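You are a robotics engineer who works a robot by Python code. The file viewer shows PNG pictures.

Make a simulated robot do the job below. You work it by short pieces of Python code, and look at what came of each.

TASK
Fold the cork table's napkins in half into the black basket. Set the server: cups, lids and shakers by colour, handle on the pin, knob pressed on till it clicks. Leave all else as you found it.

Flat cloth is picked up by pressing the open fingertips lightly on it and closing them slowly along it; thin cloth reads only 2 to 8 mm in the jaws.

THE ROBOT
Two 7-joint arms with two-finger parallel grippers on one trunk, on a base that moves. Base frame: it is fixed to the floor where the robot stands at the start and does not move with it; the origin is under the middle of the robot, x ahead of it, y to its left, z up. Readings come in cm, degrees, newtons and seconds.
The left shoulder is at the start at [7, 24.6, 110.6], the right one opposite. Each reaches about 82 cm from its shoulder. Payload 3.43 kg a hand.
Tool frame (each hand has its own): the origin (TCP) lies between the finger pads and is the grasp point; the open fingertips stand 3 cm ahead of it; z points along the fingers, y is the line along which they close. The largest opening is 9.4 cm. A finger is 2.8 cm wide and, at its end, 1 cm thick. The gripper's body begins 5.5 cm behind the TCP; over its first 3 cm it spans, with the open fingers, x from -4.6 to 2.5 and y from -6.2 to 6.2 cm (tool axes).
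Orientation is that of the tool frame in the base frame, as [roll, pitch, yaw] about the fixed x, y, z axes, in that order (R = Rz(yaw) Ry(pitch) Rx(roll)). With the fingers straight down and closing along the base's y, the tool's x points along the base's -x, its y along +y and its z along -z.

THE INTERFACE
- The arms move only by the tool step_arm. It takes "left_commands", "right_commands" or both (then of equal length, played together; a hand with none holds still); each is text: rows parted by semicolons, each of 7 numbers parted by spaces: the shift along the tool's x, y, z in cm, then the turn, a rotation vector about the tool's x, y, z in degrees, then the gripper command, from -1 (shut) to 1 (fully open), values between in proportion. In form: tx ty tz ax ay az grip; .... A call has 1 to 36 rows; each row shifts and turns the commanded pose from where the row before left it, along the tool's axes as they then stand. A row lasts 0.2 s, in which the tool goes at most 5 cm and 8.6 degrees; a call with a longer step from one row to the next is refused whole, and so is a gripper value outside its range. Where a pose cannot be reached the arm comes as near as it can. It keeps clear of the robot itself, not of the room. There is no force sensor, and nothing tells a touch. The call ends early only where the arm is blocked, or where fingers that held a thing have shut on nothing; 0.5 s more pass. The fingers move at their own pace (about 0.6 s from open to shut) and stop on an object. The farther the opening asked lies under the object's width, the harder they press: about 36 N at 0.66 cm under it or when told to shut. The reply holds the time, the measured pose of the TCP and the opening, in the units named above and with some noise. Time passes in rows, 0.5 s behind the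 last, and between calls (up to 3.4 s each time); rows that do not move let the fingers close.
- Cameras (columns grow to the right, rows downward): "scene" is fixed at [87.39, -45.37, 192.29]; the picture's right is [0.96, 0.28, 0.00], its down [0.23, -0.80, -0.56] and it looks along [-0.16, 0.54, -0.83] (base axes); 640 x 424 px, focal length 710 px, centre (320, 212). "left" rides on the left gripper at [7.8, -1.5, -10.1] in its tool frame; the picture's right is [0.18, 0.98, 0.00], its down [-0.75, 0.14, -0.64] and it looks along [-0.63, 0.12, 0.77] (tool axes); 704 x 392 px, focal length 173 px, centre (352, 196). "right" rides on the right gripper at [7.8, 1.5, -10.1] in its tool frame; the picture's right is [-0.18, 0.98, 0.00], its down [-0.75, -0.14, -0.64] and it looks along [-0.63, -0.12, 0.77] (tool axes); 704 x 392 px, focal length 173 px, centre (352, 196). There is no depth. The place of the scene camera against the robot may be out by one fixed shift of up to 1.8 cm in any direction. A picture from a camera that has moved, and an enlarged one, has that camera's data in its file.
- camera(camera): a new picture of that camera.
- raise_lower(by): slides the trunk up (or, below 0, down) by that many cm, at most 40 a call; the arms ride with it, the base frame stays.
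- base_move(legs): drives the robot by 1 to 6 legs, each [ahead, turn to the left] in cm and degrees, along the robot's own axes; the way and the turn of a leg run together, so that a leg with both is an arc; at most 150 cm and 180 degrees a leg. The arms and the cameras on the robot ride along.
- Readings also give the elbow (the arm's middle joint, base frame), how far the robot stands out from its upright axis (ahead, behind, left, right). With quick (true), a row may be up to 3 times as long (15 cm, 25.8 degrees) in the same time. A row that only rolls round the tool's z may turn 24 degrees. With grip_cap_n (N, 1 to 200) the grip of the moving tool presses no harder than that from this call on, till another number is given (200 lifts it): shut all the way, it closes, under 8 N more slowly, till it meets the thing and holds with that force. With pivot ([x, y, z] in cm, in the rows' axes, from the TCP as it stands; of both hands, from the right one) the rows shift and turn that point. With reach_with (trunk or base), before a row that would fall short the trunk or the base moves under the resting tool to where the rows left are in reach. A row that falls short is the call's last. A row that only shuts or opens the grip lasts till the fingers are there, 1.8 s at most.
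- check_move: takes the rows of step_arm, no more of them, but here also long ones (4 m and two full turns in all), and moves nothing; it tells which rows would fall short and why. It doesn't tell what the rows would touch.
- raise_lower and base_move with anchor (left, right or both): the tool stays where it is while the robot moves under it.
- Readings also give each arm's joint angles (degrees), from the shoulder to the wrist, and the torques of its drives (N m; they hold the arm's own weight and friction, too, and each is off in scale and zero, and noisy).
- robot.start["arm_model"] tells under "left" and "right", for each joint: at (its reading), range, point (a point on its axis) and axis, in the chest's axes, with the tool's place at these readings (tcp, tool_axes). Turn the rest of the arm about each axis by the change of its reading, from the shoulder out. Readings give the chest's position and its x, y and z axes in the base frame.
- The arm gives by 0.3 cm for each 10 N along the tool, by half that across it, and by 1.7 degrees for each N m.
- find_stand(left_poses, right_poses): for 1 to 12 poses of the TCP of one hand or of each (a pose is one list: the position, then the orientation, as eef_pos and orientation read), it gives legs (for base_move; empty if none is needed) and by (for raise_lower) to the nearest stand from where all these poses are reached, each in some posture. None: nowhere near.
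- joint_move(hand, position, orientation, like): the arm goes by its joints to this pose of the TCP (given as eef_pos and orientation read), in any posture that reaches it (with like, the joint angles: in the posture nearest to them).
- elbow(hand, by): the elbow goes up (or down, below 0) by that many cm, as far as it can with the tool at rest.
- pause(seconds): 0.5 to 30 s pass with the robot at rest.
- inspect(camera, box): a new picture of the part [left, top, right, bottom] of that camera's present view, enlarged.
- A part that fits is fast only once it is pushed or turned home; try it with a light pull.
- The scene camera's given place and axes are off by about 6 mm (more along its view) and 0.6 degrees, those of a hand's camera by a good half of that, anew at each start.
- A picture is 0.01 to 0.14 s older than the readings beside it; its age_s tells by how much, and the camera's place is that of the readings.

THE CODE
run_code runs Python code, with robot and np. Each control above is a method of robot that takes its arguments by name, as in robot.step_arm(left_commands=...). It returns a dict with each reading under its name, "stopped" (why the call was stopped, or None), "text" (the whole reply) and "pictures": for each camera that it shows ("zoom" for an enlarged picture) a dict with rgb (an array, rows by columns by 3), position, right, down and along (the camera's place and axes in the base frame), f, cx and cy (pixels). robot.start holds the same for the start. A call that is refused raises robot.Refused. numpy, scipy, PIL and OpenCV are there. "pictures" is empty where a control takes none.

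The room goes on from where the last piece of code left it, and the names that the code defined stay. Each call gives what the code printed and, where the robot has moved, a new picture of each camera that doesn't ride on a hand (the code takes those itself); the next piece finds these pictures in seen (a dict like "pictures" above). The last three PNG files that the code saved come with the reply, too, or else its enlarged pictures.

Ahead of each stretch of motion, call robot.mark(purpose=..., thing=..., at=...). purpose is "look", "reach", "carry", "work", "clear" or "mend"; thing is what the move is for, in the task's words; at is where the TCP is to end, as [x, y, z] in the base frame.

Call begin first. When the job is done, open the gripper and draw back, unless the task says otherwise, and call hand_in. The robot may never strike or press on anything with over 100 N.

Request:
begin()

```text
The code runs in /workdir/runs/start0.
time: 0.0
left_eef_pos: [44.88, 35.46, 104.73]
left_orientation: [179.9, 0.1, 179.9]
left_opening: 9.4
left_joint angles: [160.6, -15.4, -28.5, 108.4, 45.8, -74.3, -15.0]
left_joint torques: [11.32, -1.4, -3.08, -6.58, 0.03, -0.05, 0.04]
left_elbow: [18.9, 18.3, 136.4]
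right_eef_pos: [35.66, -3.64, 104.37]
right_orientation: [180.0, 0.0, -179.7]
right_opening: 9.4
right_joint angles: [151.4, 20.0, 56.1, 117.3, -15.6, -79.0, 89.8]
right_joint torques: [12.13, 2.14, 3.64, -3.83, 0.01, -0.01, -0.19]
right_elbow: [21.9, -32.2, 134.4]
trunk travel left (down, up): [-68.6, 15.4]
robot x, y, heading: [-0.16, 0.07, -0.1]
stands out: [50.0, 27.0, 42.0, 39.0]
chest position: [0.02, -0.01, 110.59]
chest axes: [[1.0, 0.0, -0.0002], [0.0, 1.0, 0.0001], [0.0002, -0.0001, 1.0]]
at 0 s; pictures: scene
```

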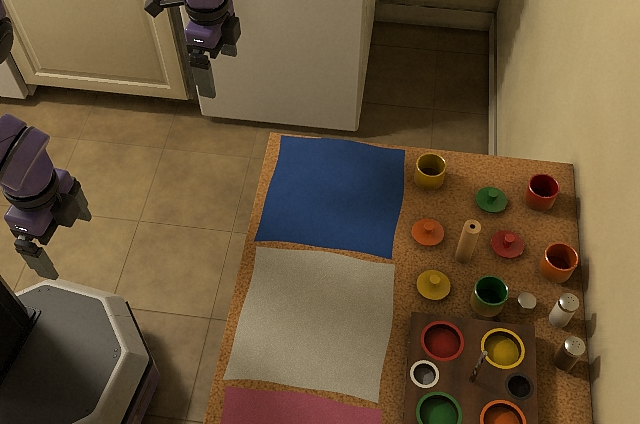

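```python
import json
from PIL import Image
print(robot.start.keys())
print(robot.start['arm_model'])
def save(p,name):
    Image.fromarray(np.asarray(p['rgb']).astype(np.uint8)).save(name)
for c in ['left','right']:
    r=robot.camera(camera=c)
    print(r['text'])
    p=r['pictures'][c]
    print({k:v for k,v in p.items() if k!='rgb'})
    save(p,c+'.png')
r=robot.camera(camera='scene')
p=r['pictures']['scene']
print({k:v for k,v in p.items() if k!='rgb'})
Image.fromarray(p['rgb']).resize((1280,848),Image.LANCZOS).save('scene.png')
```

```text
dict_keys(['stopped', 'text', 'time', 'left_eef_pos', 'left_orientation', 'left_opening', 'left_joint angles', 'left_joint torques', 'left_elbow', 'right_eef_pos', 'right_orientation', 'right_opening', 'right_joint angles', 'right_joint torques', 'right_elbow', 'trunk travel left (down, up)', 'robot x, y, heading', 'stands out', 'chest position', 'chest axes', 'pictures', 'arm_model'])
{'left': {'at': [160.6, -15.37, -28.53, 108.4, 45.77, -74.3, -15.0], 'range': [[-66.0, 170.0], [-23.0, 147.0], [-147.0, 147.0], [2.0, 144.0], [-164.0, 164.0], [-164.0, 164.0], [-172.0, 172.0]], 'point': [[6.98, 17.71, 0.01], [6.98, 24.63, 0.01], [9.76, 22.33, 7.91], [18.83, 18.33, 25.83], [28.3, 23.59, 23.41], [44.8, 35.43, 13.16], [44.81, 35.44, 7.66]], 'axis': [[0.0, -1.0, 0.0001], [-0.9433, 0.0, 0.3319], [-0.3201, 0.265, -0.9096], [-0.3733, 0.8471, 0.3781], [-0.7252, -0.5207, 0.4506], [0.2218, -0.8379, 0.4988], [-0.002, -0.0022, 1.0]], 'slides': [False, False, False, False, False, False, False], 'tcp': [44.84, 35.47, -5.84], 'tool_axes': [[-1.0, 0.0017, -0.002], [0.0017, 1.0, 0.0022], [0.002, 0.0022, -1.0]]}, 'right': {'at': [151.35, 20.0, 56.11, 117.27, -15.62, -78.96, 89.77], 'range': [[-66.0, 170.0], [-23.0, 147.0], [-147.0, 147.0], [2.0, 144.0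], [-164.0, 164.0], [-164.0, 164.0], [-172.0, 172.0]], 'point': [[6.98, -17.7, 0.01], [6.98, -24.62, 0.01], [10.89, -27.59, 7.17], [21.87, -32.21, 23.84], [27.65, -22.95, 21.77], [35.6, -3.62, 12.81], [35.61, -3.62, 7.31]], 'axis': [[0.0, -1.0, 0.0001], [0.8777, 0.0, -0.4792], [0.4503, -0.3419, 0.8248], [-0.6372, 0.524, 0.5651], [0.3496, 0.85, -0.394], [0.8664, 0.0006, -0.4994], [0.0009, -0.0007, -1.0]], 'slides': [False, False, False, False, False, False, False], 'tcp': [35.62, -3.63, -6.19], 'tool_axes': [[-1.0, -0.0051, -0.0009], [-0.0051, 1.0, -0.0007], [0.0009, -0.0007, -1.0]]}}
taken
{'position': array([ 36.98,  33.99, 114.77]), 'right': array([-0.1823,  0.9832,  0.0031]), 'down': array([0.7544, 0.1379, 0.6418]), 'along': array([ 0.6306,  0.1193, -0.7669]), 'f': 173.4, 'cx': 352.0, 'cy': 196.0, 'age_s': 0.025}
taken
{'position': array([ 27.92,  -2.13, 114.42]), 'right': array([ 1.793e-01,  9.838e-01, -3.000e-04]), 'down': array([ 0.7557, -0.1375,  0.6403]), 'along': array([ 0.6299, -0.115 , -0.7682]), 'f': 173.4, 'cx': 352.0, 'cy': 196.0, 'age_s': 0.028}
{'position': array([ 87.39, -45.37, 192.29]), 'right': array([0.9607, 0.2777, 0.    ]), 'down': array([ 0.2299, -0.7952, -0.561 ]), 'along': array([-0.1558,  0.539 , -0.8278]), 'f': 710.3, 'cx': 320.0, 'cy': 212.0, 'age_s': 0.033}
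at 0 s; pictures: left.png, right.png, scene.png
```

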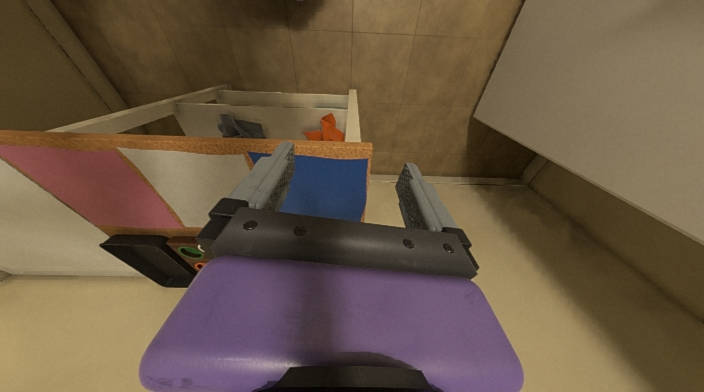

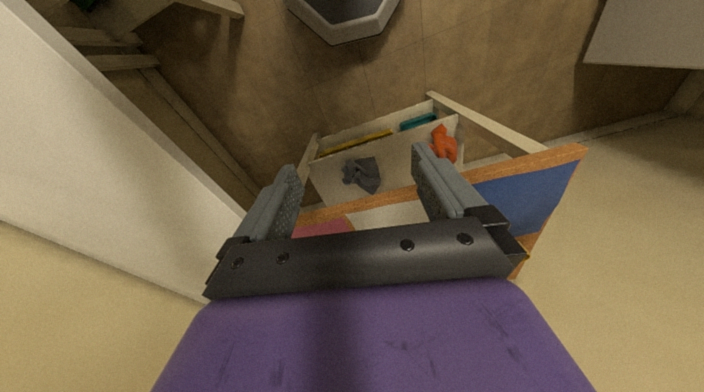

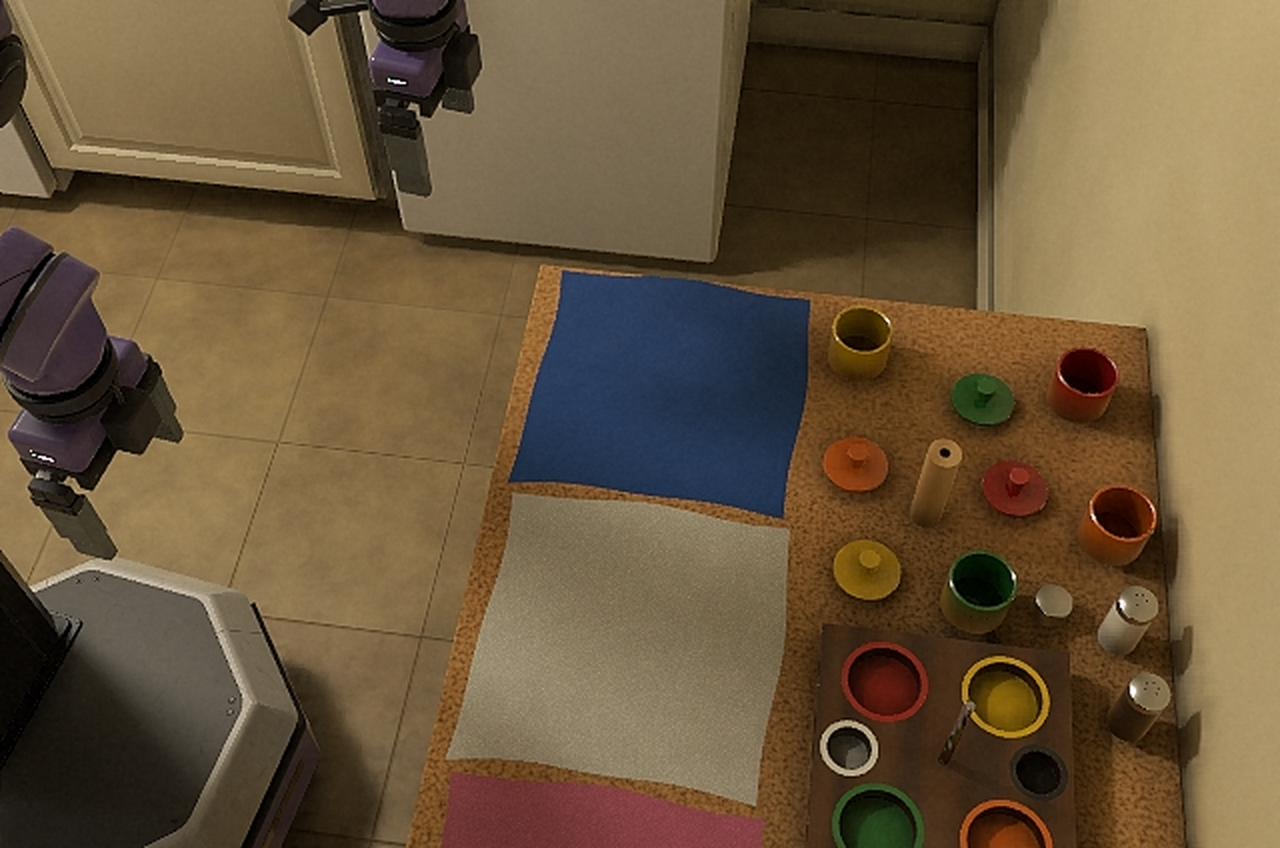

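```python
def insp(cam,box,name):
    r=robot.inspect(camera=cam,box=box)
    p=r['pictures']['zoom']
    save(p,name)
    print(p['rgb'].shape,{k:v for k,v in p.items() if k!='rgb'})
    return p
z1=insp('scene',[400,140,600,272],'z1.png')
z2=insp('scene',[400,290,600,424],'z2.png')
z3=insp('left',[0,110,280,300],'z3.png')
```

```text
(424, 640, 3) {'position': array([ 87.39, -45.37, 192.29]), 'right': array([0.9607, 0.2777, 0.    ]), 'down': array([ 0.2299, -0.7952, -0.561 ]), 'along': array([-0.1558,  0.539 , -0.8278]), 'f': 2272.9, 'cx': -256.0, 'cy': 231.2, 'age_s': 0.033}
(424, 640, 3) {'position': array([ 87.39, -45.37, 192.29]), 'right': array([0.9607, 0.2777, 0.    ]), 'down': array([ 0.2299, -0.7952, -0.561 ]), 'along': array([-0.1558,  0.539 , -0.8278]), 'f': 2247.5, 'cx': -249.6, 'cy': -246.8, 'age_s': 0.033}
(392, 704, 3) {'position': array([ 36.98,  33.99, 114.77]), 'right': array([-0.1823,  0.9832,  0.0031]), 'down': array([0.7544, 0.1379, 0.6418]), 'along': array([ 0.6306,  0.1193, -0.7669]), 'f': 357.8, 'cx': 726.2, 'cy': 177.4, 'age_s': 0.025}
at 0 s; pictures: z1.png, z2.png, z3.png
```

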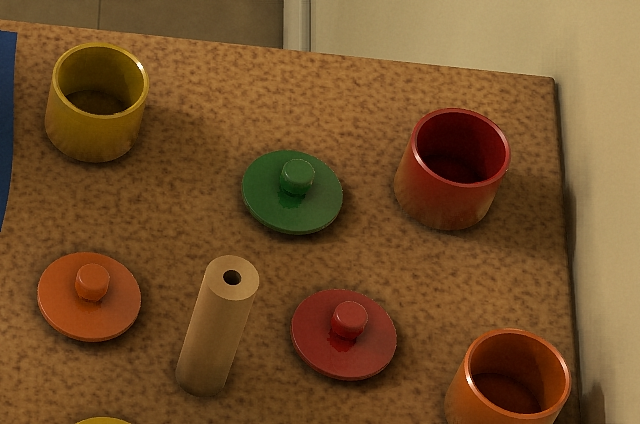

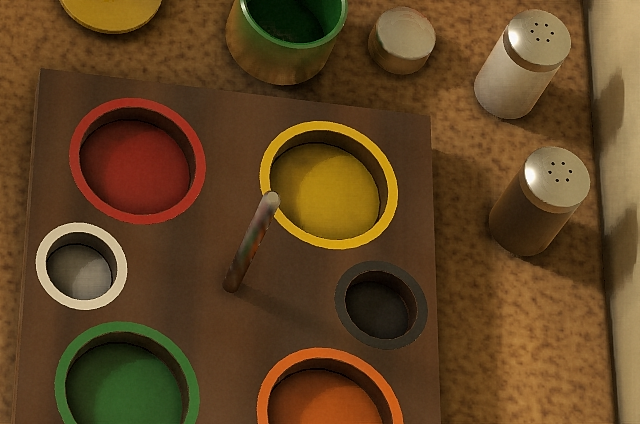

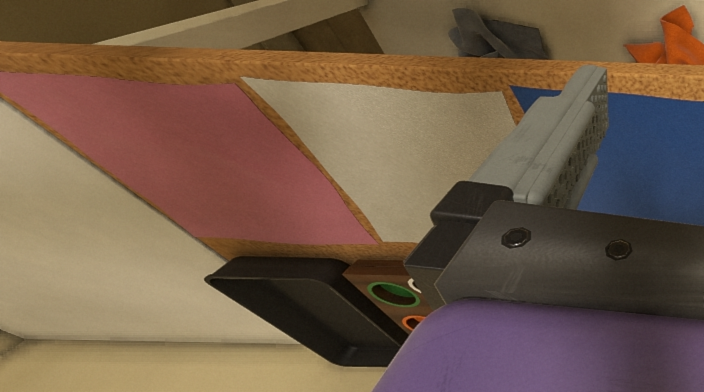

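```python
from scipy.spatial.transform import Rotation as Rot
import cv2
def ray(p,u,v):
    d=p['along']+p['right']*(u-p['cx'])/p['f']+p['down']*(v-p['cy'])/p['f']
    return np.array(p['position'],float),d/np.linalg.norm(d)
def onz(p,u,v,z):
    o,d=ray(p,u,v); return o+d*(z-o[2])/d[2]
def proj(p,X):
    X=np.asarray(X,float)-p['position']
    w=X@p['along']
    return np.stack([p['cx']+p['f']*(X@p['right'])/w,p['cy']+p['f']*(X@p['down'])/w],-1)
def tri(obs):
    A=np.zeros((3,3));b=np.zeros(3)
    for p,u,v in obs:
        o,d=ray(p,u,v);M=np.eye(3)-np.outer(d,d);A+=M;b+=M@o
    X=np.linalg.solve(A,b)
    res=[np.linalg.norm(np.cross(X-ray(p,u,v)[0],ray(p,u,v)[1])) for p,u,v in obs]
    return X,np.round(res,2)
np.set_printoptions(precision=2,suppress=True,linewidth=150)
S0=robot.camera(camera='scene')['pictures']['scene']
L0=robot.camera(camera='left')['pictures']['left']
R0=robot.camera(camera='right')['pictures']['right']
za=insp('left',[230,120,400,215],'z1.png')
zb=insp('scene',[220,110,420,242],'z2.png')
zc=insp('right',[400,80,620,290],'z3.png')
```

```text
(392, 704, 3) {'position': array([ 36.98,  33.99, 114.77]), 'right': array([-0.18,  0.98,  0.  ]), 'down': array([0.75, 0.14, 0.64]), 'along': array([ 0.63,  0.12, -0.77]), 'f': 715.7, 'cx': 504.7, 'cy': 313.6, 'age_s': 0.025}
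(424, 640, 3) {'position': array([ 87.39, -45.37, 192.29]), 'right': array([0.96, 0.28, 0.  ]), 'down': array([ 0.23, -0.8 , -0.56]), 'along': array([-0.16,  0.54, -0.83]), 'f': 2272.9, 'cx': 320.0, 'cy': 327.2, 'age_s': 0.033}
(392, 704, 3) {'position': array([ 27.92,  -2.13, 114.42]), 'right': array([ 0.18,  0.98, -0.  ]), 'down': array([ 0.76, -0.14,  0.64]), 'along': array([ 0.63, -0.12, -0.77]), 'f': 323.7, 'cx': 57.1, 'cy': 216.5, 'age_s': 0.028}
at 0 s; pictures: z1.png, z2.png, z3.png
```

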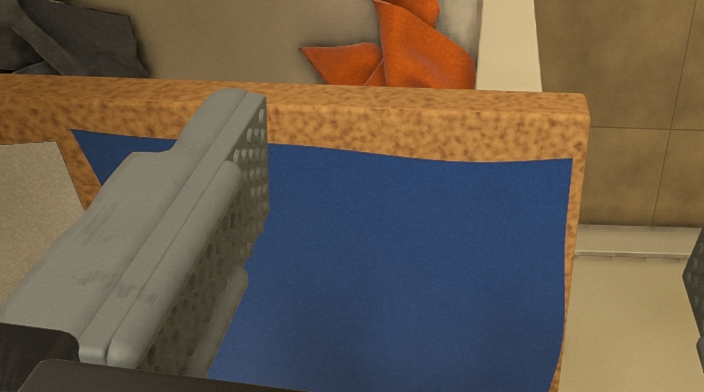

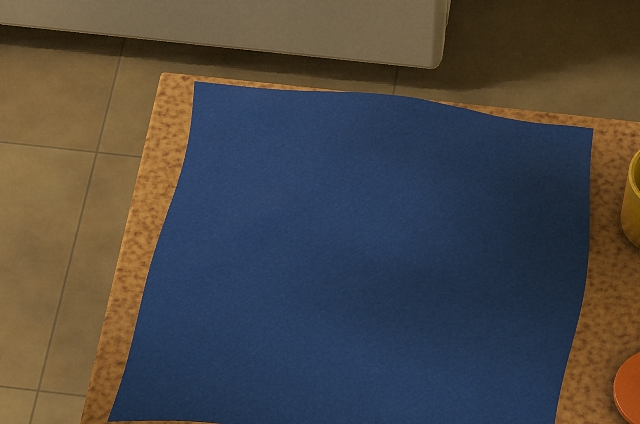

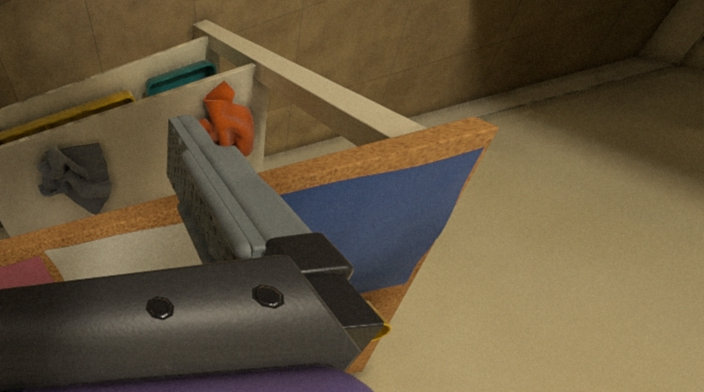

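```python
print(tri([(za,573,158),(zb,195,82),(zc,483,149)]))
print(tri([(za,573,158),(zc,483,149)]))
print(tri([(za,590,114),(zb,162,73),(zc,499,128)]))
print(tri([(za,72,129),(zb,108,421)]))
print(tri([(za,56,142),(S0,256,246.5)]))
print(tri([(z3,240,77),(S0,223.5,379),(zc,46,251)]))
print(tri([(z3,240,77),(zc,46,251)]))
for zt in [74,75,76]:
  print(zt)
  for n,(u,v) in dict(tc=(270.5,132.5),tfar=(573,164),tnear=(205,423),tfar2=(591,423),b1=(281,135.5),b2=(405,150),b3=(391.5,257.5),b4=(255,240.5),w1=(256,247),w2=(395,264.5),w3=(378,402),w4=(223.5,379),p1=(226,386.5),p2=(381,410)).items():
    print(n,onz(S0,u,v,zt))
```

```text
(array([53.55, 41.28, 82.09]), array([0.72, 0.82, 0.2 ]))
(array([52.92, 40.5 , 82.59]), array([0.01, 0.01]))
(array([51.21, 41.58, 81.89]), array([0.74, 0.84, 0.22]))
(array([56.48, 16.44, 82.16]), array([0.51, 0.51]))
(array([57.28, 15.52, 82.2 ]), array([0.46, 0.46]))
(array([60.43, -9.49, 81.92]), array([0.36, 0.37, 0.24]))
(array([60.28, -9.63, 81.93]), array([0.24, 0.24]))
74
tc [48.97 48.74 74.  ]
tfar [112.98  58.21  74.  ]
tnear [ 58.48 -14.7   74.  ]
tfar2 [120.58   3.25  74.  ]
b1 [51.43 48.57 74.  ]
b2 [78.14 52.08 74.  ]
b3 [81.31 25.3  74.  ]
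b4 [54.77 21.64 74.  ]
w1 [55.44 20.28 74.  ]
w2 [82.3  23.97 74.  ]
w3 [85.47 -3.16 74.  ]
w4 [58.76 -6.63 74.  ]
p1 [59.65 -7.78 74.  ]
p2 [86.28 -4.36 74.  ]
75
tc [49.29 47.95 75.  ]
tfar [112.76  57.33  75.  ]
tnear [ 58.72 -14.96  75.  ]
tfar2 [120.3    2.84  75.  ]
b1 [51.73 47.77 75.  ]
b2 [78.22 51.26 75.  ]
b3 [81.37 24.7  75.  ]
b4 [55.04 21.07 75.  ]
w1 [55.71 19.73 75.  ]
w2 [82.35 23.38 75.  ]
w3 [85.49 -3.51 75.  ]
w4 [59.   -6.96 75.  ]
p1 [59.88 -8.09 75.  ]
p2 [86.29 -4.71 75.  ]
76
tc [49.62 47.15 76.  ]
tfar [112.54  56.46  76.  ]
tnear [ 58.97 -15.22  76.  ]
tfar2 [120.02   2.43  76.  ]
b1 [52.03 46.98 76.  ]
b2 [78.3  50.44 76.  ]
b3 [81.42 24.1  76.  ]
b4 [55.32 20.51 76.  ]
w1 [55.98 19.17 76.  ]
w2 [82.39 22.8  76.  ]
w3 [85.5  -3.87 76.  ]
w4 [59.25 -7.28 76.  ]
p1 [60.12 -8.41 76.  ]
p2 [86.3  -5.06 76.  ]
at 0 s; pictures: none, as the robot has not moved
```

```python
ZT=82.0
def topdown(p,z,x0,x1,y0,y1,s=10,grid=10,name=None):
    # image: up = +x, left=+y
    xs=np.arange(x1,x0,-1/s); ys=np.arange(y1,y0,-1/s)
    X,Y=np.meshgrid(xs,ys,indexing='ij')
    P=np.stack([X,Y,np.full_like(X,z)],-1)
    uv=proj(p,P).astype(np.float32)
    w=(P-p['position'])@p['along']
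    uv[w<=0.1]=-10
    im=cv2.remap(np.ascontiguousarray(p['rgb']),uv[...,0]-0.5,uv[...,1]-0.5,cv2.INTER_CUBIC)
    if grid:
        for x in np.arange(np.ceil(x0/grid)*grid,x1,grid):
            r=int(round((x1-x)*s)); ov=im.copy(); cv2.line(ov,(0,r),(im.shape[1],r),(255,255,255),1); im=cv2.addWeighted(ov,0.35,im,0.65,0); cv2.putText(im,'x%g'%x,(2,r-2),0,0.4,(0,255,255),1)
        for y in np.arange(np.ceil(y0/grid)*grid,y1,grid):
            c=int(round((y1-y)*s)); ov=im.copy(); cv2.line(ov,(c,0),(c,im.shape[0]),(255,255,255),1); im=cv2.addWeighted(ov,0.35,im,0.65,0); cv2.putText(im,'y%g'%y,(c+2,12),0,0.4,(0,255,255),1)
    if name: Image.fromarray(im).save(name)
    return im
topdown(S0,ZT,45,125,-25,55,name='a.png')
topdown(L0,ZT,45,135,-70,55,s=8,name='b.png')
topdown(R0,ZT,0,135,-100,55,s=6,name='c.png')
for n,(u,v) in dict(tc=(270.5,132.5),tfar=(573,164),tnear=(205,423),tfar2=(591,423),b1=(281,135.5),b2=(405,150),b3=(391.5,257.5),b4=(255,240.5),w1=(256,247),w2=(395,264.5),w3=(378,402),w4=(223.5,379),p1=(226,386.5),p2=(381,410)).items():
    print(n,onz(S0,u,v,ZT))
```

```text
tc [51.57 42.38 82.  ]
tfar [111.25  51.2   82.  ]
tnear [ 60.43 -16.78  82.  ]
tfar2 [118.34  -0.04  82.  ]
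b1 [53.86 42.21 82.  ]
b2 [78.77 45.49 82.  ]
b3 [81.72 20.52 82.  ]
b4 [56.98 17.11 82.  ]
w1 [57.6  15.84 82.  ]
w2 [82.65 19.28 82.  ]
w3 [85.6  -6.01 82.  ]
w4 [60.7  -9.25 82.  ]
p1 [ 61.52 -10.32  82.  ]
p2 [86.36 -7.14 82.  ]
at 0 s; pictures: a.png, b.png, c.png
```

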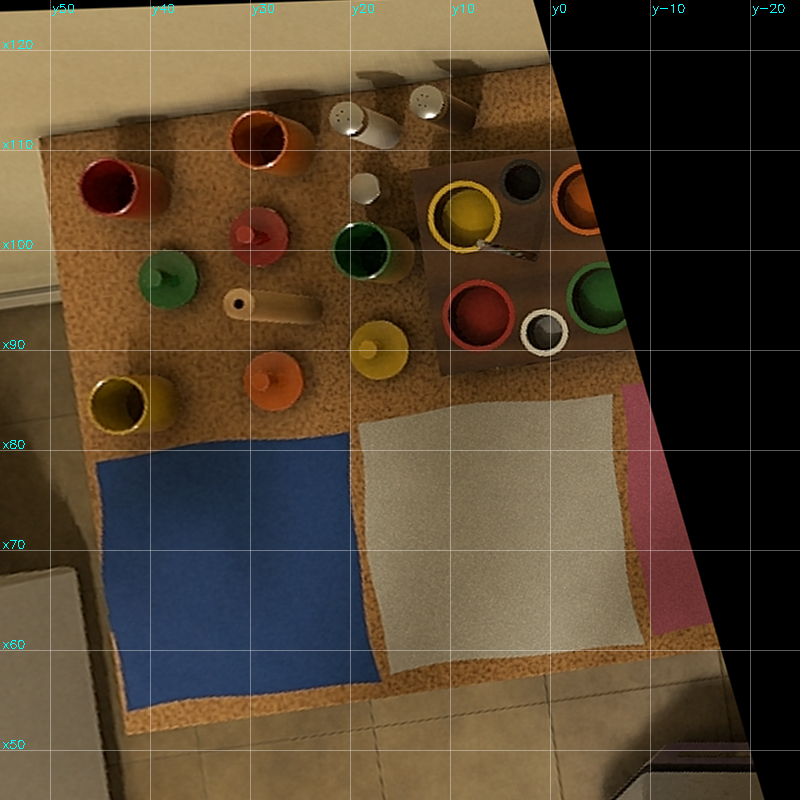

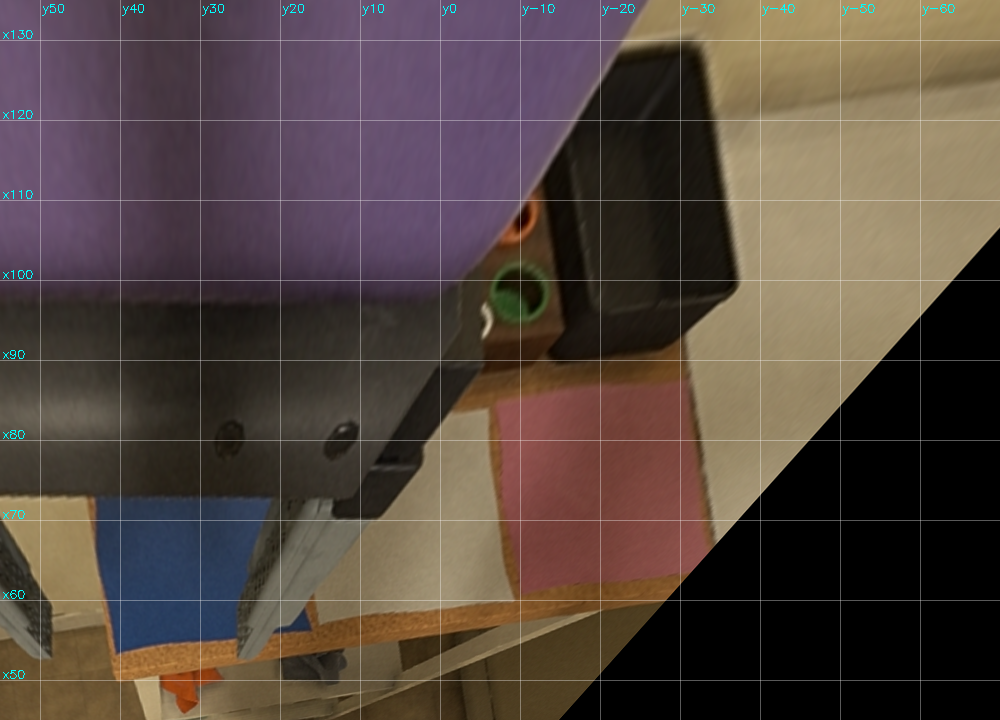

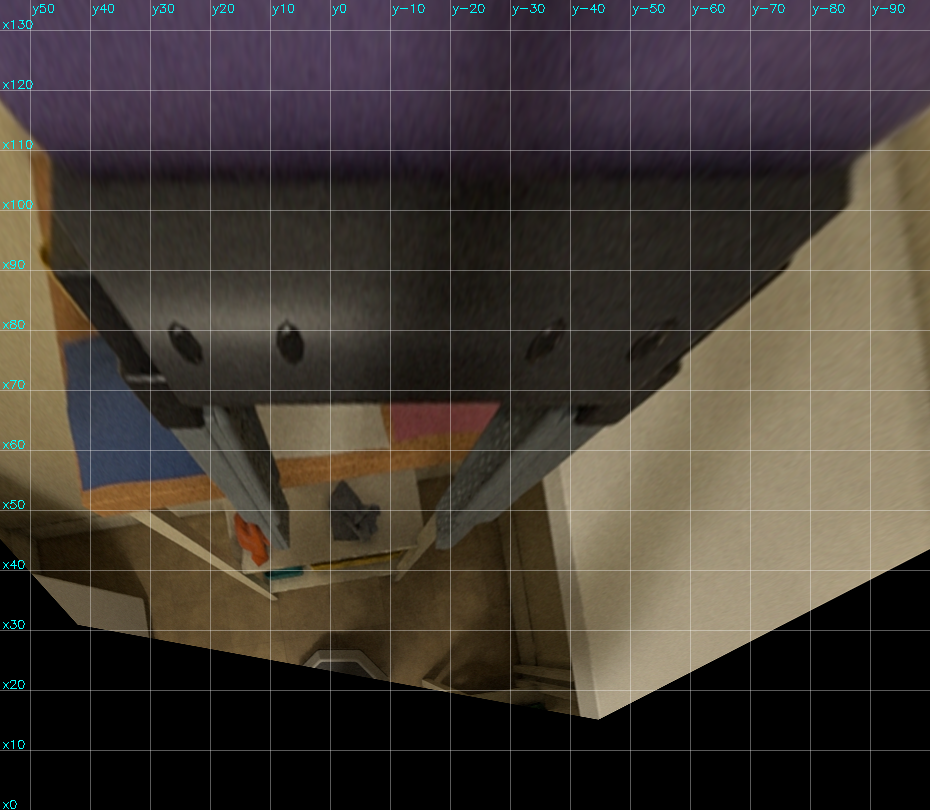

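```python
for n,(u,v) in dict(fr1=(201,115),fr2=(358,130),wallcorner=(490,30),wallb=(372,22),wallfloor=(489,150),cab1=(30,85),cab2=(190,100)).items():
    print(n,onz(S0,u,v,0),onz(S0,u,v,5))
print('leg foot',tri([(L0,353,90),(R0,429,92)]))
print('leg foot2',tri([(L0,224,85),(R0,315,134)]))
topdown(S0,0,-20,140,-30,170,s=5,grid=20,name='a.png')
topdown(R0,0,-40,140,-120,140,s=4,grid=20,name='b.png')
topdown(L0,0,-40,140,-120,140,s=4,grid=20,name='c.png')
```

```text
fr1 [ -1.73 108.49   0.  ] [  0.59 104.49   5.  ]
fr2 [ 54.39 117.34   0.  ] [ 55.25 113.11   5.  ]
wallcorner [ 91.67 182.1    0.  ] [ 91.56 176.19   5.  ]
wallb [ 45.69 173.68   0.  ] [ 46.78 167.98   5.  ]
wallfloor [100.4  121.16   0.  ] [100.07 116.83   5.  ]
cab1 [-68.33 104.71   0.  ] [-64.28 100.81   5.  ]
cab2 [ -8.29 114.21   0.  ] [ -5.8  110.06   5.  ]
leg foot (array([53.54, 38.05, -0.18]), array([0.14, 0.14]))
leg foot2 (array([ 64.65, -33.75,  -0.13]), array([0.19, 0.19]))
at 0 s; pictures: a.png, b.png, c.png
```

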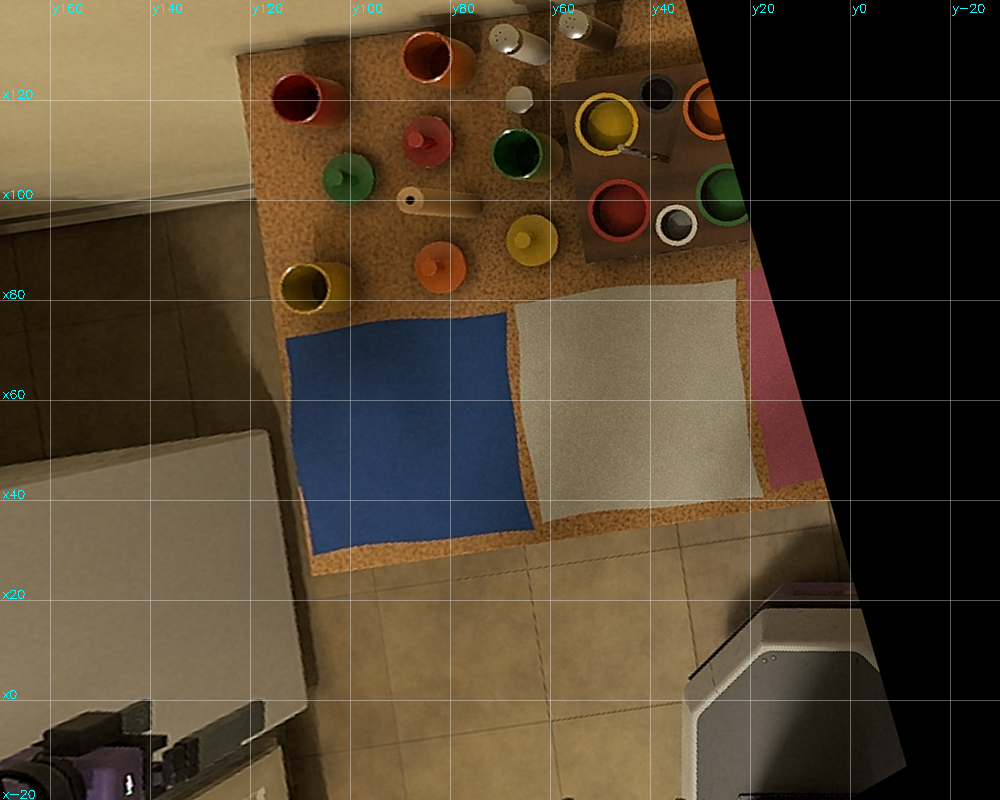

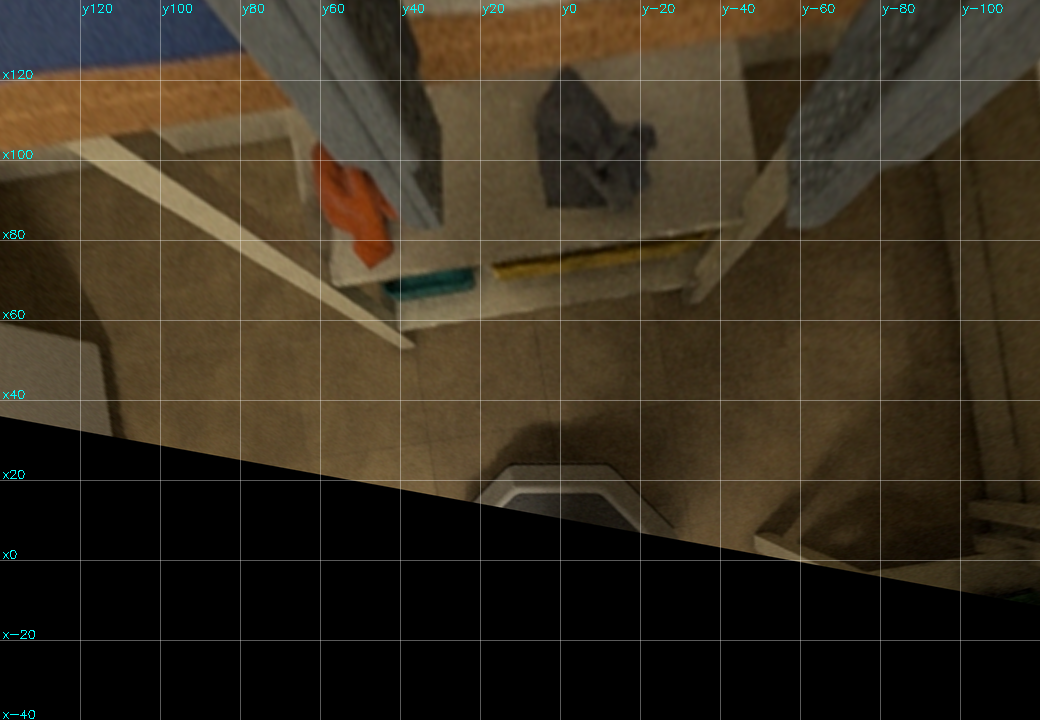

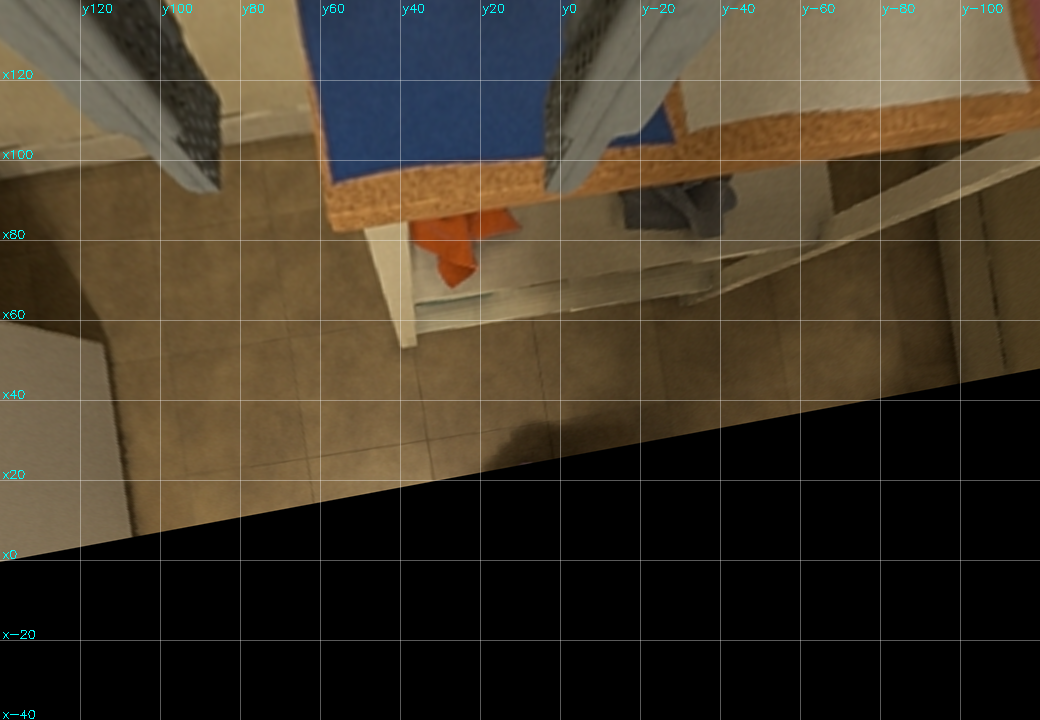

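```python
zr=insp('right',[0,0,400,222],'z1.png')
zl=insp('left',[90,215,220,295],'z2.png')
zs=insp('scene',[0,212,320,424],'z3.png')
```

```text
(392, 704, 3) {'position': array([ 27.92,  -2.13, 114.42]), 'right': array([ 0.18,  0.98, -0.  ]), 'down': array([ 0.76, -0.14,  0.64]), 'along': array([ 0.63, -0.12, -0.77]), 'f': 305.2, 'cx': 619.5, 'cy': 345.0, 'age_s': 0.028}
(392, 704, 3) {'position': array([ 36.98,  33.99, 114.77]), 'right': array([-0.18,  0.98,  0.  ]), 'down': array([0.75, 0.14, 0.64]), 'along': array([ 0.63,  0.12, -0.77]), 'f': 849.8, 'cx': 1317.3, 'cy': -93.1, 'age_s': 0.025}
(424, 640, 3) {'position': array([ 87.39, -45.37, 192.29]), 'right': array([0.96, 0.28, 0.  ]), 'down': array([ 0.23, -0.8 , -0.56]), 'along': array([-0.16,  0.54, -0.83]), 'f': 1420.6, 'cx': 640.0, 'cy': 0.0, 'age_s': 0.033}
at 0 s; pictures: z1.png, z2.png, z3.png
```

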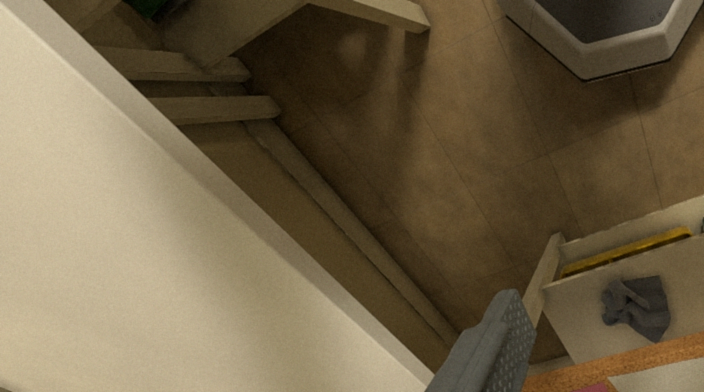

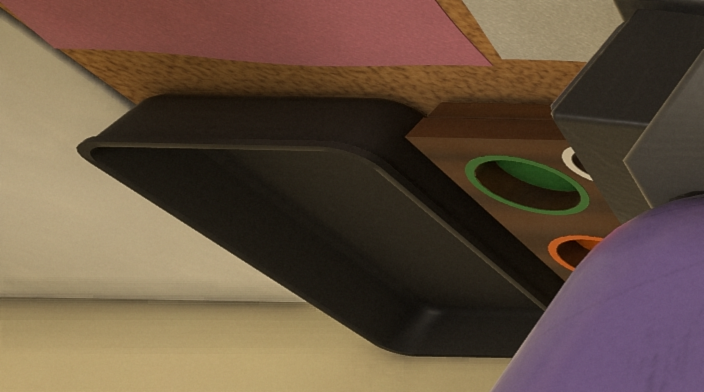

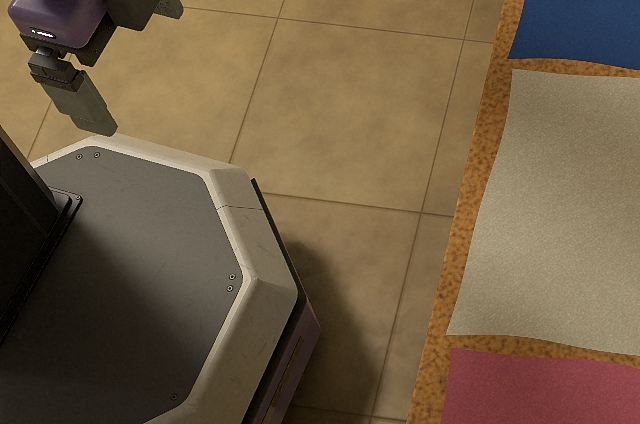

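```python
zr=insp('scene',[120,0,280,106],'z1.png')
zl=insp('scene',[0,100,200,290],'z2.png')
st=robot.start
def T_of(pos,ori):
    T=np.eye(4);T[:3,:3]=Rot.from_euler('xyz',ori,degrees=True).as_matrix();T[:3,3]=pos;return T
def drawpts(p,T,pts,name,sc=2):
    im=cv2.resize(np.ascontiguousarray(p['rgb']),None,fx=sc,fy=sc,interpolation=cv2.INTER_CUBIC)
    for q in pts:
        X=T[:3,:3]@np.array(q,float)+T[:3,3]
        u,v=proj(p,X)*sc
        cv2.circle(im,(int(u),int(v)),3,(255,255,0),-1);cv2.putText(im,str(q),(int(u)+4,int(v)),0,0.4,(0,255,255),1)
    Image.fromarray(im).save(name)
pts=[(0,4.7,3),(0,-4.7,3),(7.8,-1.5,-10.1),(0,0,-19),(2.5,-6.2,-5.5),(-4.6,-6.2,-5.5),(-4.6,6.2,-5.5),(0,0,-13.5)]
drawpts(zr,T_of(st['left_eef_pos'],st['left_orientation']),pts,'z1.png')
drawpts(zl,T_of(st['right_eef_pos'],st['right_orientation']),pts,'z2.png')
```

```text
(424, 640, 3) {'position': array([ 87.39, -45.37, 192.29]), 'right': array([0.96, 0.28, 0.  ]), 'down': array([ 0.23, -0.8 , -0.56]), 'along': array([-0.16,  0.54, -0.83]), 'f': 2841.2, 'cx': 800.0, 'cy': 848.0, 'age_s': 0.033}
(424, 640, 3) {'position': array([ 87.39, -45.37, 192.29]), 'right': array([0.96, 0.28, 0.  ]), 'down': array([ 0.23, -0.8 , -0.56]), 'along': array([-0.16,  0.54, -0.83]), 'f': 1585.1, 'cx': 714.1, 'cy': 249.9, 'age_s': 0.033}
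at 0 s; pictures: z1.png, z2.png
```

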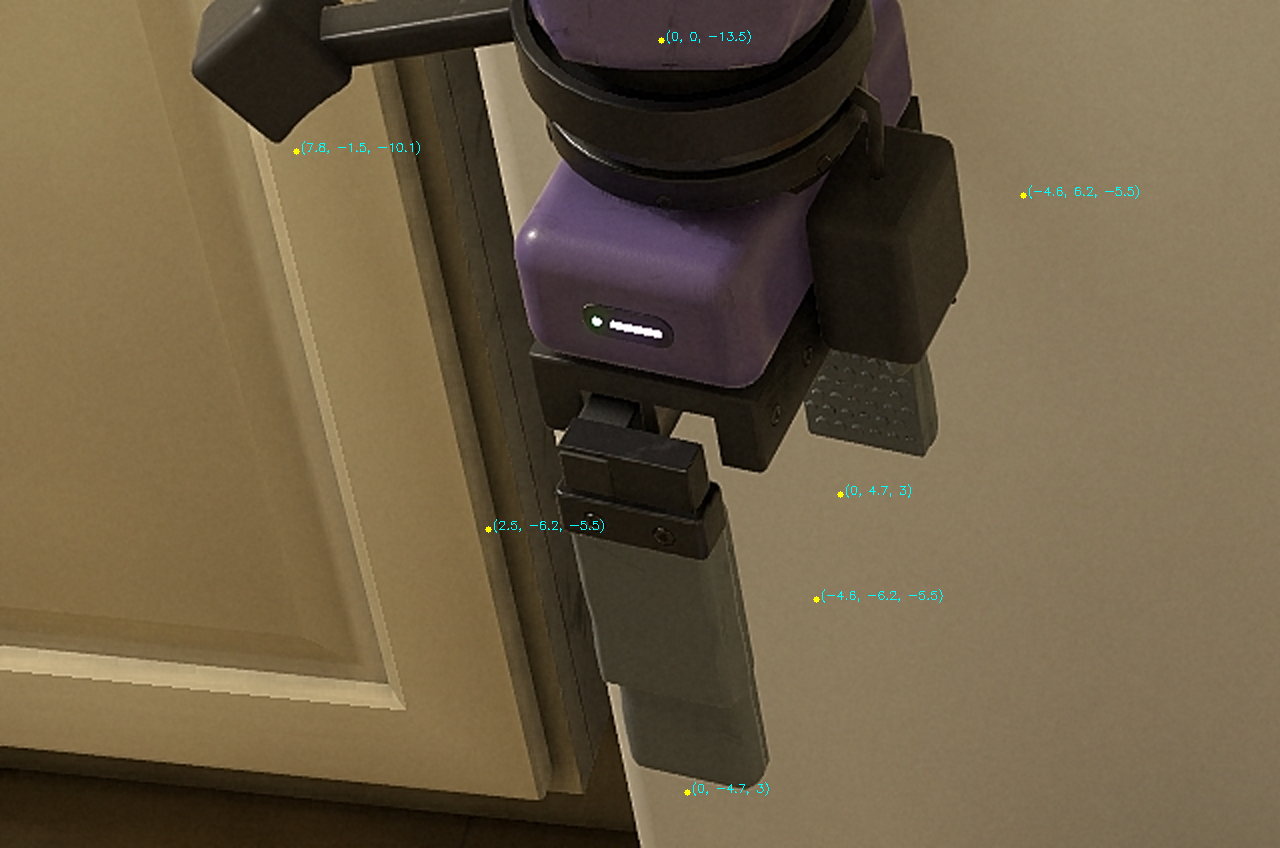

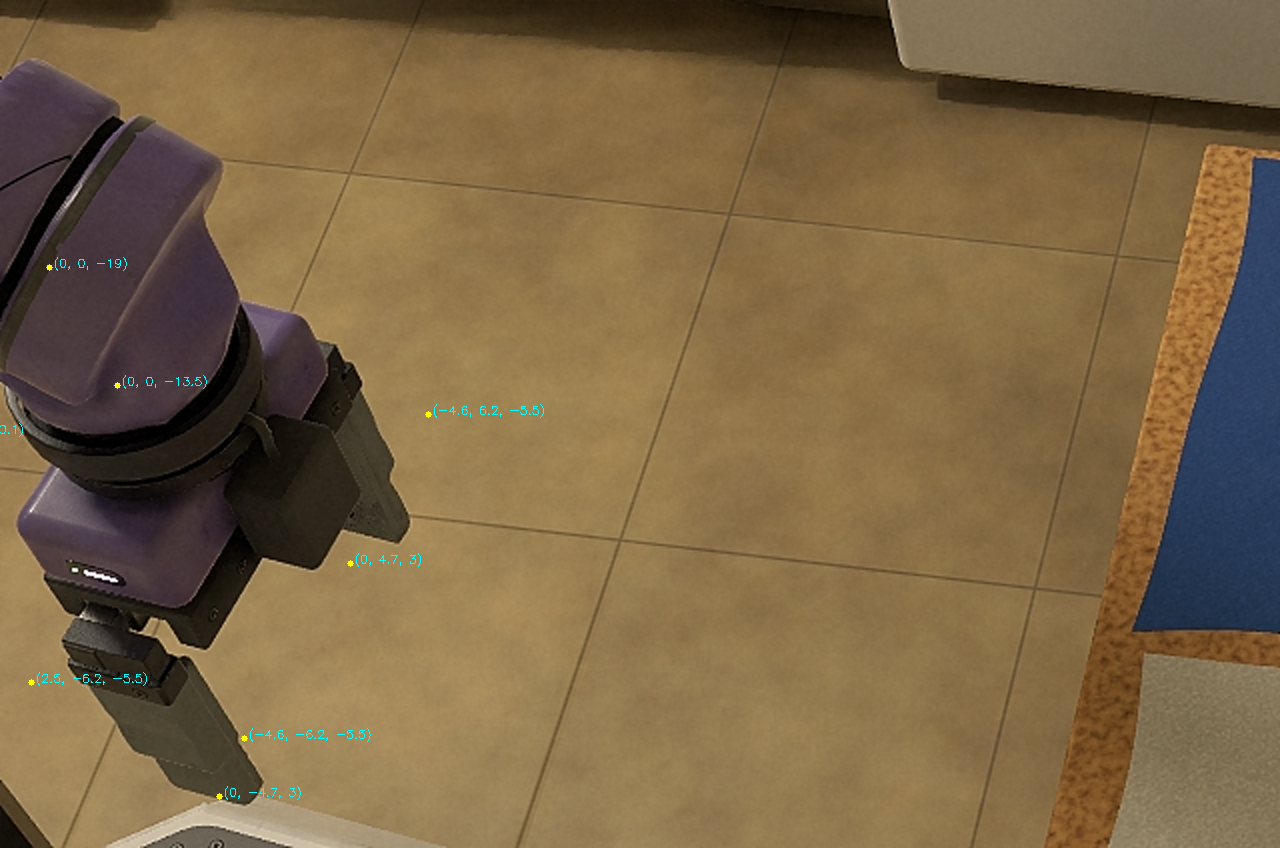

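```python
AM=robot.start['arm_model']
def rodr(a,th):
    K=np.array([[0,-a[2],a[1]],[a[2],0,-a[0]],[-a[1],a[0],0]])
    return np.eye(3)+np.sin(th)*K+(1-np.cos(th))*K@K
class Arm:
    def __init__(s,m):
        s.q0=np.array(m['at']);s.rng=np.array(m['range']);s.P=np.array(m['point']);s.A=np.array(m['axis']);s.A/=np.linalg.norm(s.A,axis=1)[:,None]
        s.tcp=np.array(m['tcp']);s.R0=Rot.from_matrix(np.array(m['tool_axes']).T).as_matrix()
    def fk(s,q):
        R=np.eye(3);t=np.zeros(3);Ps=[];As=[]
        for i in range(7):
            p=R@s.P[i]+t;a=R@s.A[i];Ps.append(p);As.append(a)
            Ri=rodr(a,np.radians(q[i]-s.q0[i]))
            R=Ri@R;t=Ri@(t-p)+p
        T=np.eye(4);T[:3,:3]=R@s.R0;T[:3,3]=R@s.tcp+t
        return T,np.array(Ps),np.array(As)
    def ik(s,T,q,it=80,margin=3):
        q=np.array(q,float)
        lo=s.rng[:,0]+margin;hi=s.rng[:,1]-margin
        for k in range(it):
            Tc,Ps,As=s.fk(q)
            e=np.r_[T[:3,3]-Tc[:3,3],20*Rot.from_matrix(T[:3,:3]@Tc[:3,:3].T).as_rotvec()]
            if np.linalg.norm(e)<0.02:break
            J=np.vstack([np.cross(As,Tc[:3,3]-Ps).T,20*As.T])
            ee=e*min(1,8/np.linalg.norm(e))
            for _ in range(3):
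                dq=np.degrees(J.T@np.linalg.solve(J@J.T+1.0*np.eye(6),ee))
                bad=((q<=lo+1e-6)&(dq<0))|((q>=hi-1e-6)&(dq>0))
                if not bad.any():break
                J[:,bad]=0
            q=np.clip(q+dq,lo,hi)
        return q,np.linalg.norm(e)
ARM={h:Arm(AM[h]) for h in ['left','right']}
for h in ARM:
    a=ARM[h]
    print(h,a.fk(a.q0)[0])
    for e in [2,5,10,20,30,45,90]:
        q=a.q0.copy();q[3]=e
        T,Ps,As=a.fk(q);print(e,np.linalg.norm(Ps[5]-Ps[1]),end='; ')
    print()
    T,Ps,As=a.fk(np.zeros(7));print(Ps,As,T)
```

```text
left [[-1.    0.    0.   44.84]
 [ 0.    1.    0.   35.47]
 [-0.    0.   -1.   -5.84]
 [ 0.    0.    0.    1.  ]]
2 62.48705116226207; 5 62.592737211755015; 10 62.67401806680278; 20 62.48056863915678; 30 61.81406579591982; 45 59.93960227423684; 90 48.41990002989859; 
[[  6.98  17.71   0.01]
 [  6.98  24.63   0.01]
 [  6.98  24.63  -8.68]
 [  4.02  24.63 -28.94]
 [  6.98  24.63 -39.64]
 [  6.99  24.63 -62.38]
 [  6.99  24.63 -67.88]] [[ 0.   -1.    0.  ]
 [ 1.   -0.    0.  ]
 [-0.    0.    1.  ]
 [ 0.    1.   -0.  ]
 [-0.    0.    1.  ]
 [-0.   -0.87  0.5 ]
 [-0.    0.    1.  ]] [[ -1.     0.     0.     6.99]
 [  0.     1.    -0.    24.62]
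 [ -0.    -0.    -1.   -81.38]
 [  0.     0.     0.     1.  ]]
right [[-1.   -0.01  0.   35.62]
 [-0.01  1.   -0.   -3.63]
 [-0.   -0.   -1.   -6.19]
 [ 0.    0.    0.    1.  ]]
2 62.49754265863095; 5 62.602954774191566; 10 62.683762595482236; 20 62.4893086599322; 30 61.82172986566437; 45 59.945536389276704; 90 48.420085593169226; 
[[  6.98 -17.7    0.01]
 [  6.98 -24.62   0.01]
 [  6.98 -24.62  -8.67]
 [  4.03 -24.62 -28.95]
 [  6.99 -24.62 -39.65]
 [  7.   -24.62 -62.39]
 [  7.01 -24.63 -67.89]] [[ 0.   -1.    0.  ]
 [-1.    0.   -0.  ]
 [ 0.   -0.   -1.  ]
 [ 0.    1.   -0.  ]
 [ 0.   -0.   -1.  ]
 [ 0.   -0.87 -0.5 ]
 [ 0.   -0.   -1.  ]] [[ -1.     0.     0.     7.01]
 [  0.     1.    -0.   -24.63]
 [ -0.    -0.    -1.   -81.39]
 [  0.     0.     0.     1.  ]]
at 0 s; pictures: none, as the robot has not moved
```

```python
TH=np.radians(8.4)
O=np.array([51.2,41.4,0]); RT=Rot.from_euler('z',TH).as_matrix()
def tb(X): return (np.asarray(X,float)-O)@RT      # base->table (u depth, v left, z)
def bs(U): return np.asarray(U,float)@RT.T+O
zl=robot.inspect(camera='left',box=[90,215,220,295])['pictures']['zoom']
for n,(u,v) in dict(bnr=(148,97),bnl=(405,101),pinkfr=(58,49),pinkfl=(491,65),whitefr=(500,60),srvbot=(440,103)).items(): print(n,tb(onz(zl,u,v,82)))
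for z in [85,86,87,88]:
    print(z,[tb(onz(zl,u,v,z)) for u,v in [(72,143),(355,143),(395,357),(405,135),(527,185)]])
for n,(u,v) in dict(tc=(270.5,132.5),tfar=(573,164),tnear=(205,423),tfar2=(591,423),b1=(281,135.5),b2=(405,150),b3=(391.5,257.5),b4=(255,240.5),w1=(256,247),w2=(395,264.5),w3=(378,402),w4=(223.5,379),p1=(226,386.5),p2=(381,410)).items():
    print(n,tb(onz(S0,u,v,ZT)))
def topT(p,z,u0,u1,v0,v1,s=10,grid=10,name=None):
    us=np.arange(u1,u0,-1/s); vs=np.arange(v1,v0,-1/s)
    U,V=np.meshgrid(us,vs,indexing='ij')
    P=bs(np.stack([U,V,np.full_like(U,z)],-1))
    uv=proj(p,P).astype(np.float32)
    w=(P-p['position'])@p['along']
    uv[w<=0.1]=-10
    im=cv2.remap(np.ascontiguousarray(p['rgb']),uv[...,0]-0.5,uv[...,1]-0.5,cv2.INTER_CUBIC)
    if grid:
        for x in np.arange(np.ceil(u0/grid)*grid,u1,grid):
            r=int(round((u1-x)*s)); ov=im.copy(); cv2.line(ov,(0,r),(im.shape[1],r),(255,255,255),1); im=cv2.addWeighted(ov,0.3,im,0.7,0); cv2.putText(im,'u%g'%x,(2,r-2),0,0.4,(0,255,255),1)
        for y in np.arange(np.ceil(v0/grid)*grid,v1,grid):
            c=int(round((v1-y)*s)); ov=im.copy(); cv2.line(ov,(c,0),(c,im.shape[0]),(255,255,255),1); im=cv2.addWeighted(ov,0.3,im,0.7,0); cv2.putText(im,'v%g'%y,(c+2,12),0,0.4,(0,255,255),1)
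    if name: Image.fromarray(im).save(name)
    return im
topT(S0,82,-5,70,-70,10,s=12,name='a.png');
topT(L0,82,-5,90,-95,5,s=9,name='b.png');
```

```text
bnr [ 29.92 -75.39  82.  ]
bnl [ 29.82 -59.95  82.  ]
pinkfr [ 25.5  -76.82  82.  ]
pinkfl [ 26.14 -52.65  82.  ]
whitefr [ 25.65 -51.86  82.  ]
srvbot [ 29.95 -57.92  82.  ]
85 [array([ 30.42, -77.09,  85.  ]), array([ 29.89, -60.48,  85.  ]), array([ 60.05, -77.53,  85.  ]), array([ 28.98, -57.02,  85.  ]), array([ 34.11, -52.84,  85.  ])]
86 [array([ 28.89, -74.67,  86.  ]), array([ 28.38, -58.62,  86.  ]), array([ 57.53, -75.1 ,  86.  ]), array([ 27.5 , -55.28,  86.  ]), array([ 32.46, -51.25,  86.  ])]
87 [array([ 27.36, -72.26,  87.  ]), array([ 26.86, -56.77,  87.  ]), array([ 55.  , -72.67,  87.  ]), array([ 26.02, -53.54,  87.  ]), array([ 30.8 , -49.65,  87.  ])]
88 [array([ 25.83, -69.85,  88.  ]), array([ 25.35, -54.91,  88.  ]), array([ 52.47, -70.24,  88.  ]), array([ 24.53, -51.81,  88.  ]), array([ 29.15, -48.05,  88.  ])]
tc [ 0.51  0.91 82.  ]
tfar [60.83  0.93 82.  ]
tnear [  0.64 -58.9   82.  ]
tfar2 [ 60.36 -50.8   82.  ]
b1 [ 2.75  0.42 82.  ]
b2 [27.87  0.02 82.  ]
b3 [ 27.15 -25.12  82.  ]
b4 [  2.16 -24.88  82.  ]
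w1 [  2.6  -26.22  82.  ]
w2 [ 27.88 -26.48  82.  ]
w3 [ 27.11 -51.93  82.  ]
w4 [  2.   -51.49  82.  ]
p1 [  2.66 -52.67  82.  ]
p2 [ 27.69 -53.15  82.  ]
at 0 s; pictures: a.png, b.png
```

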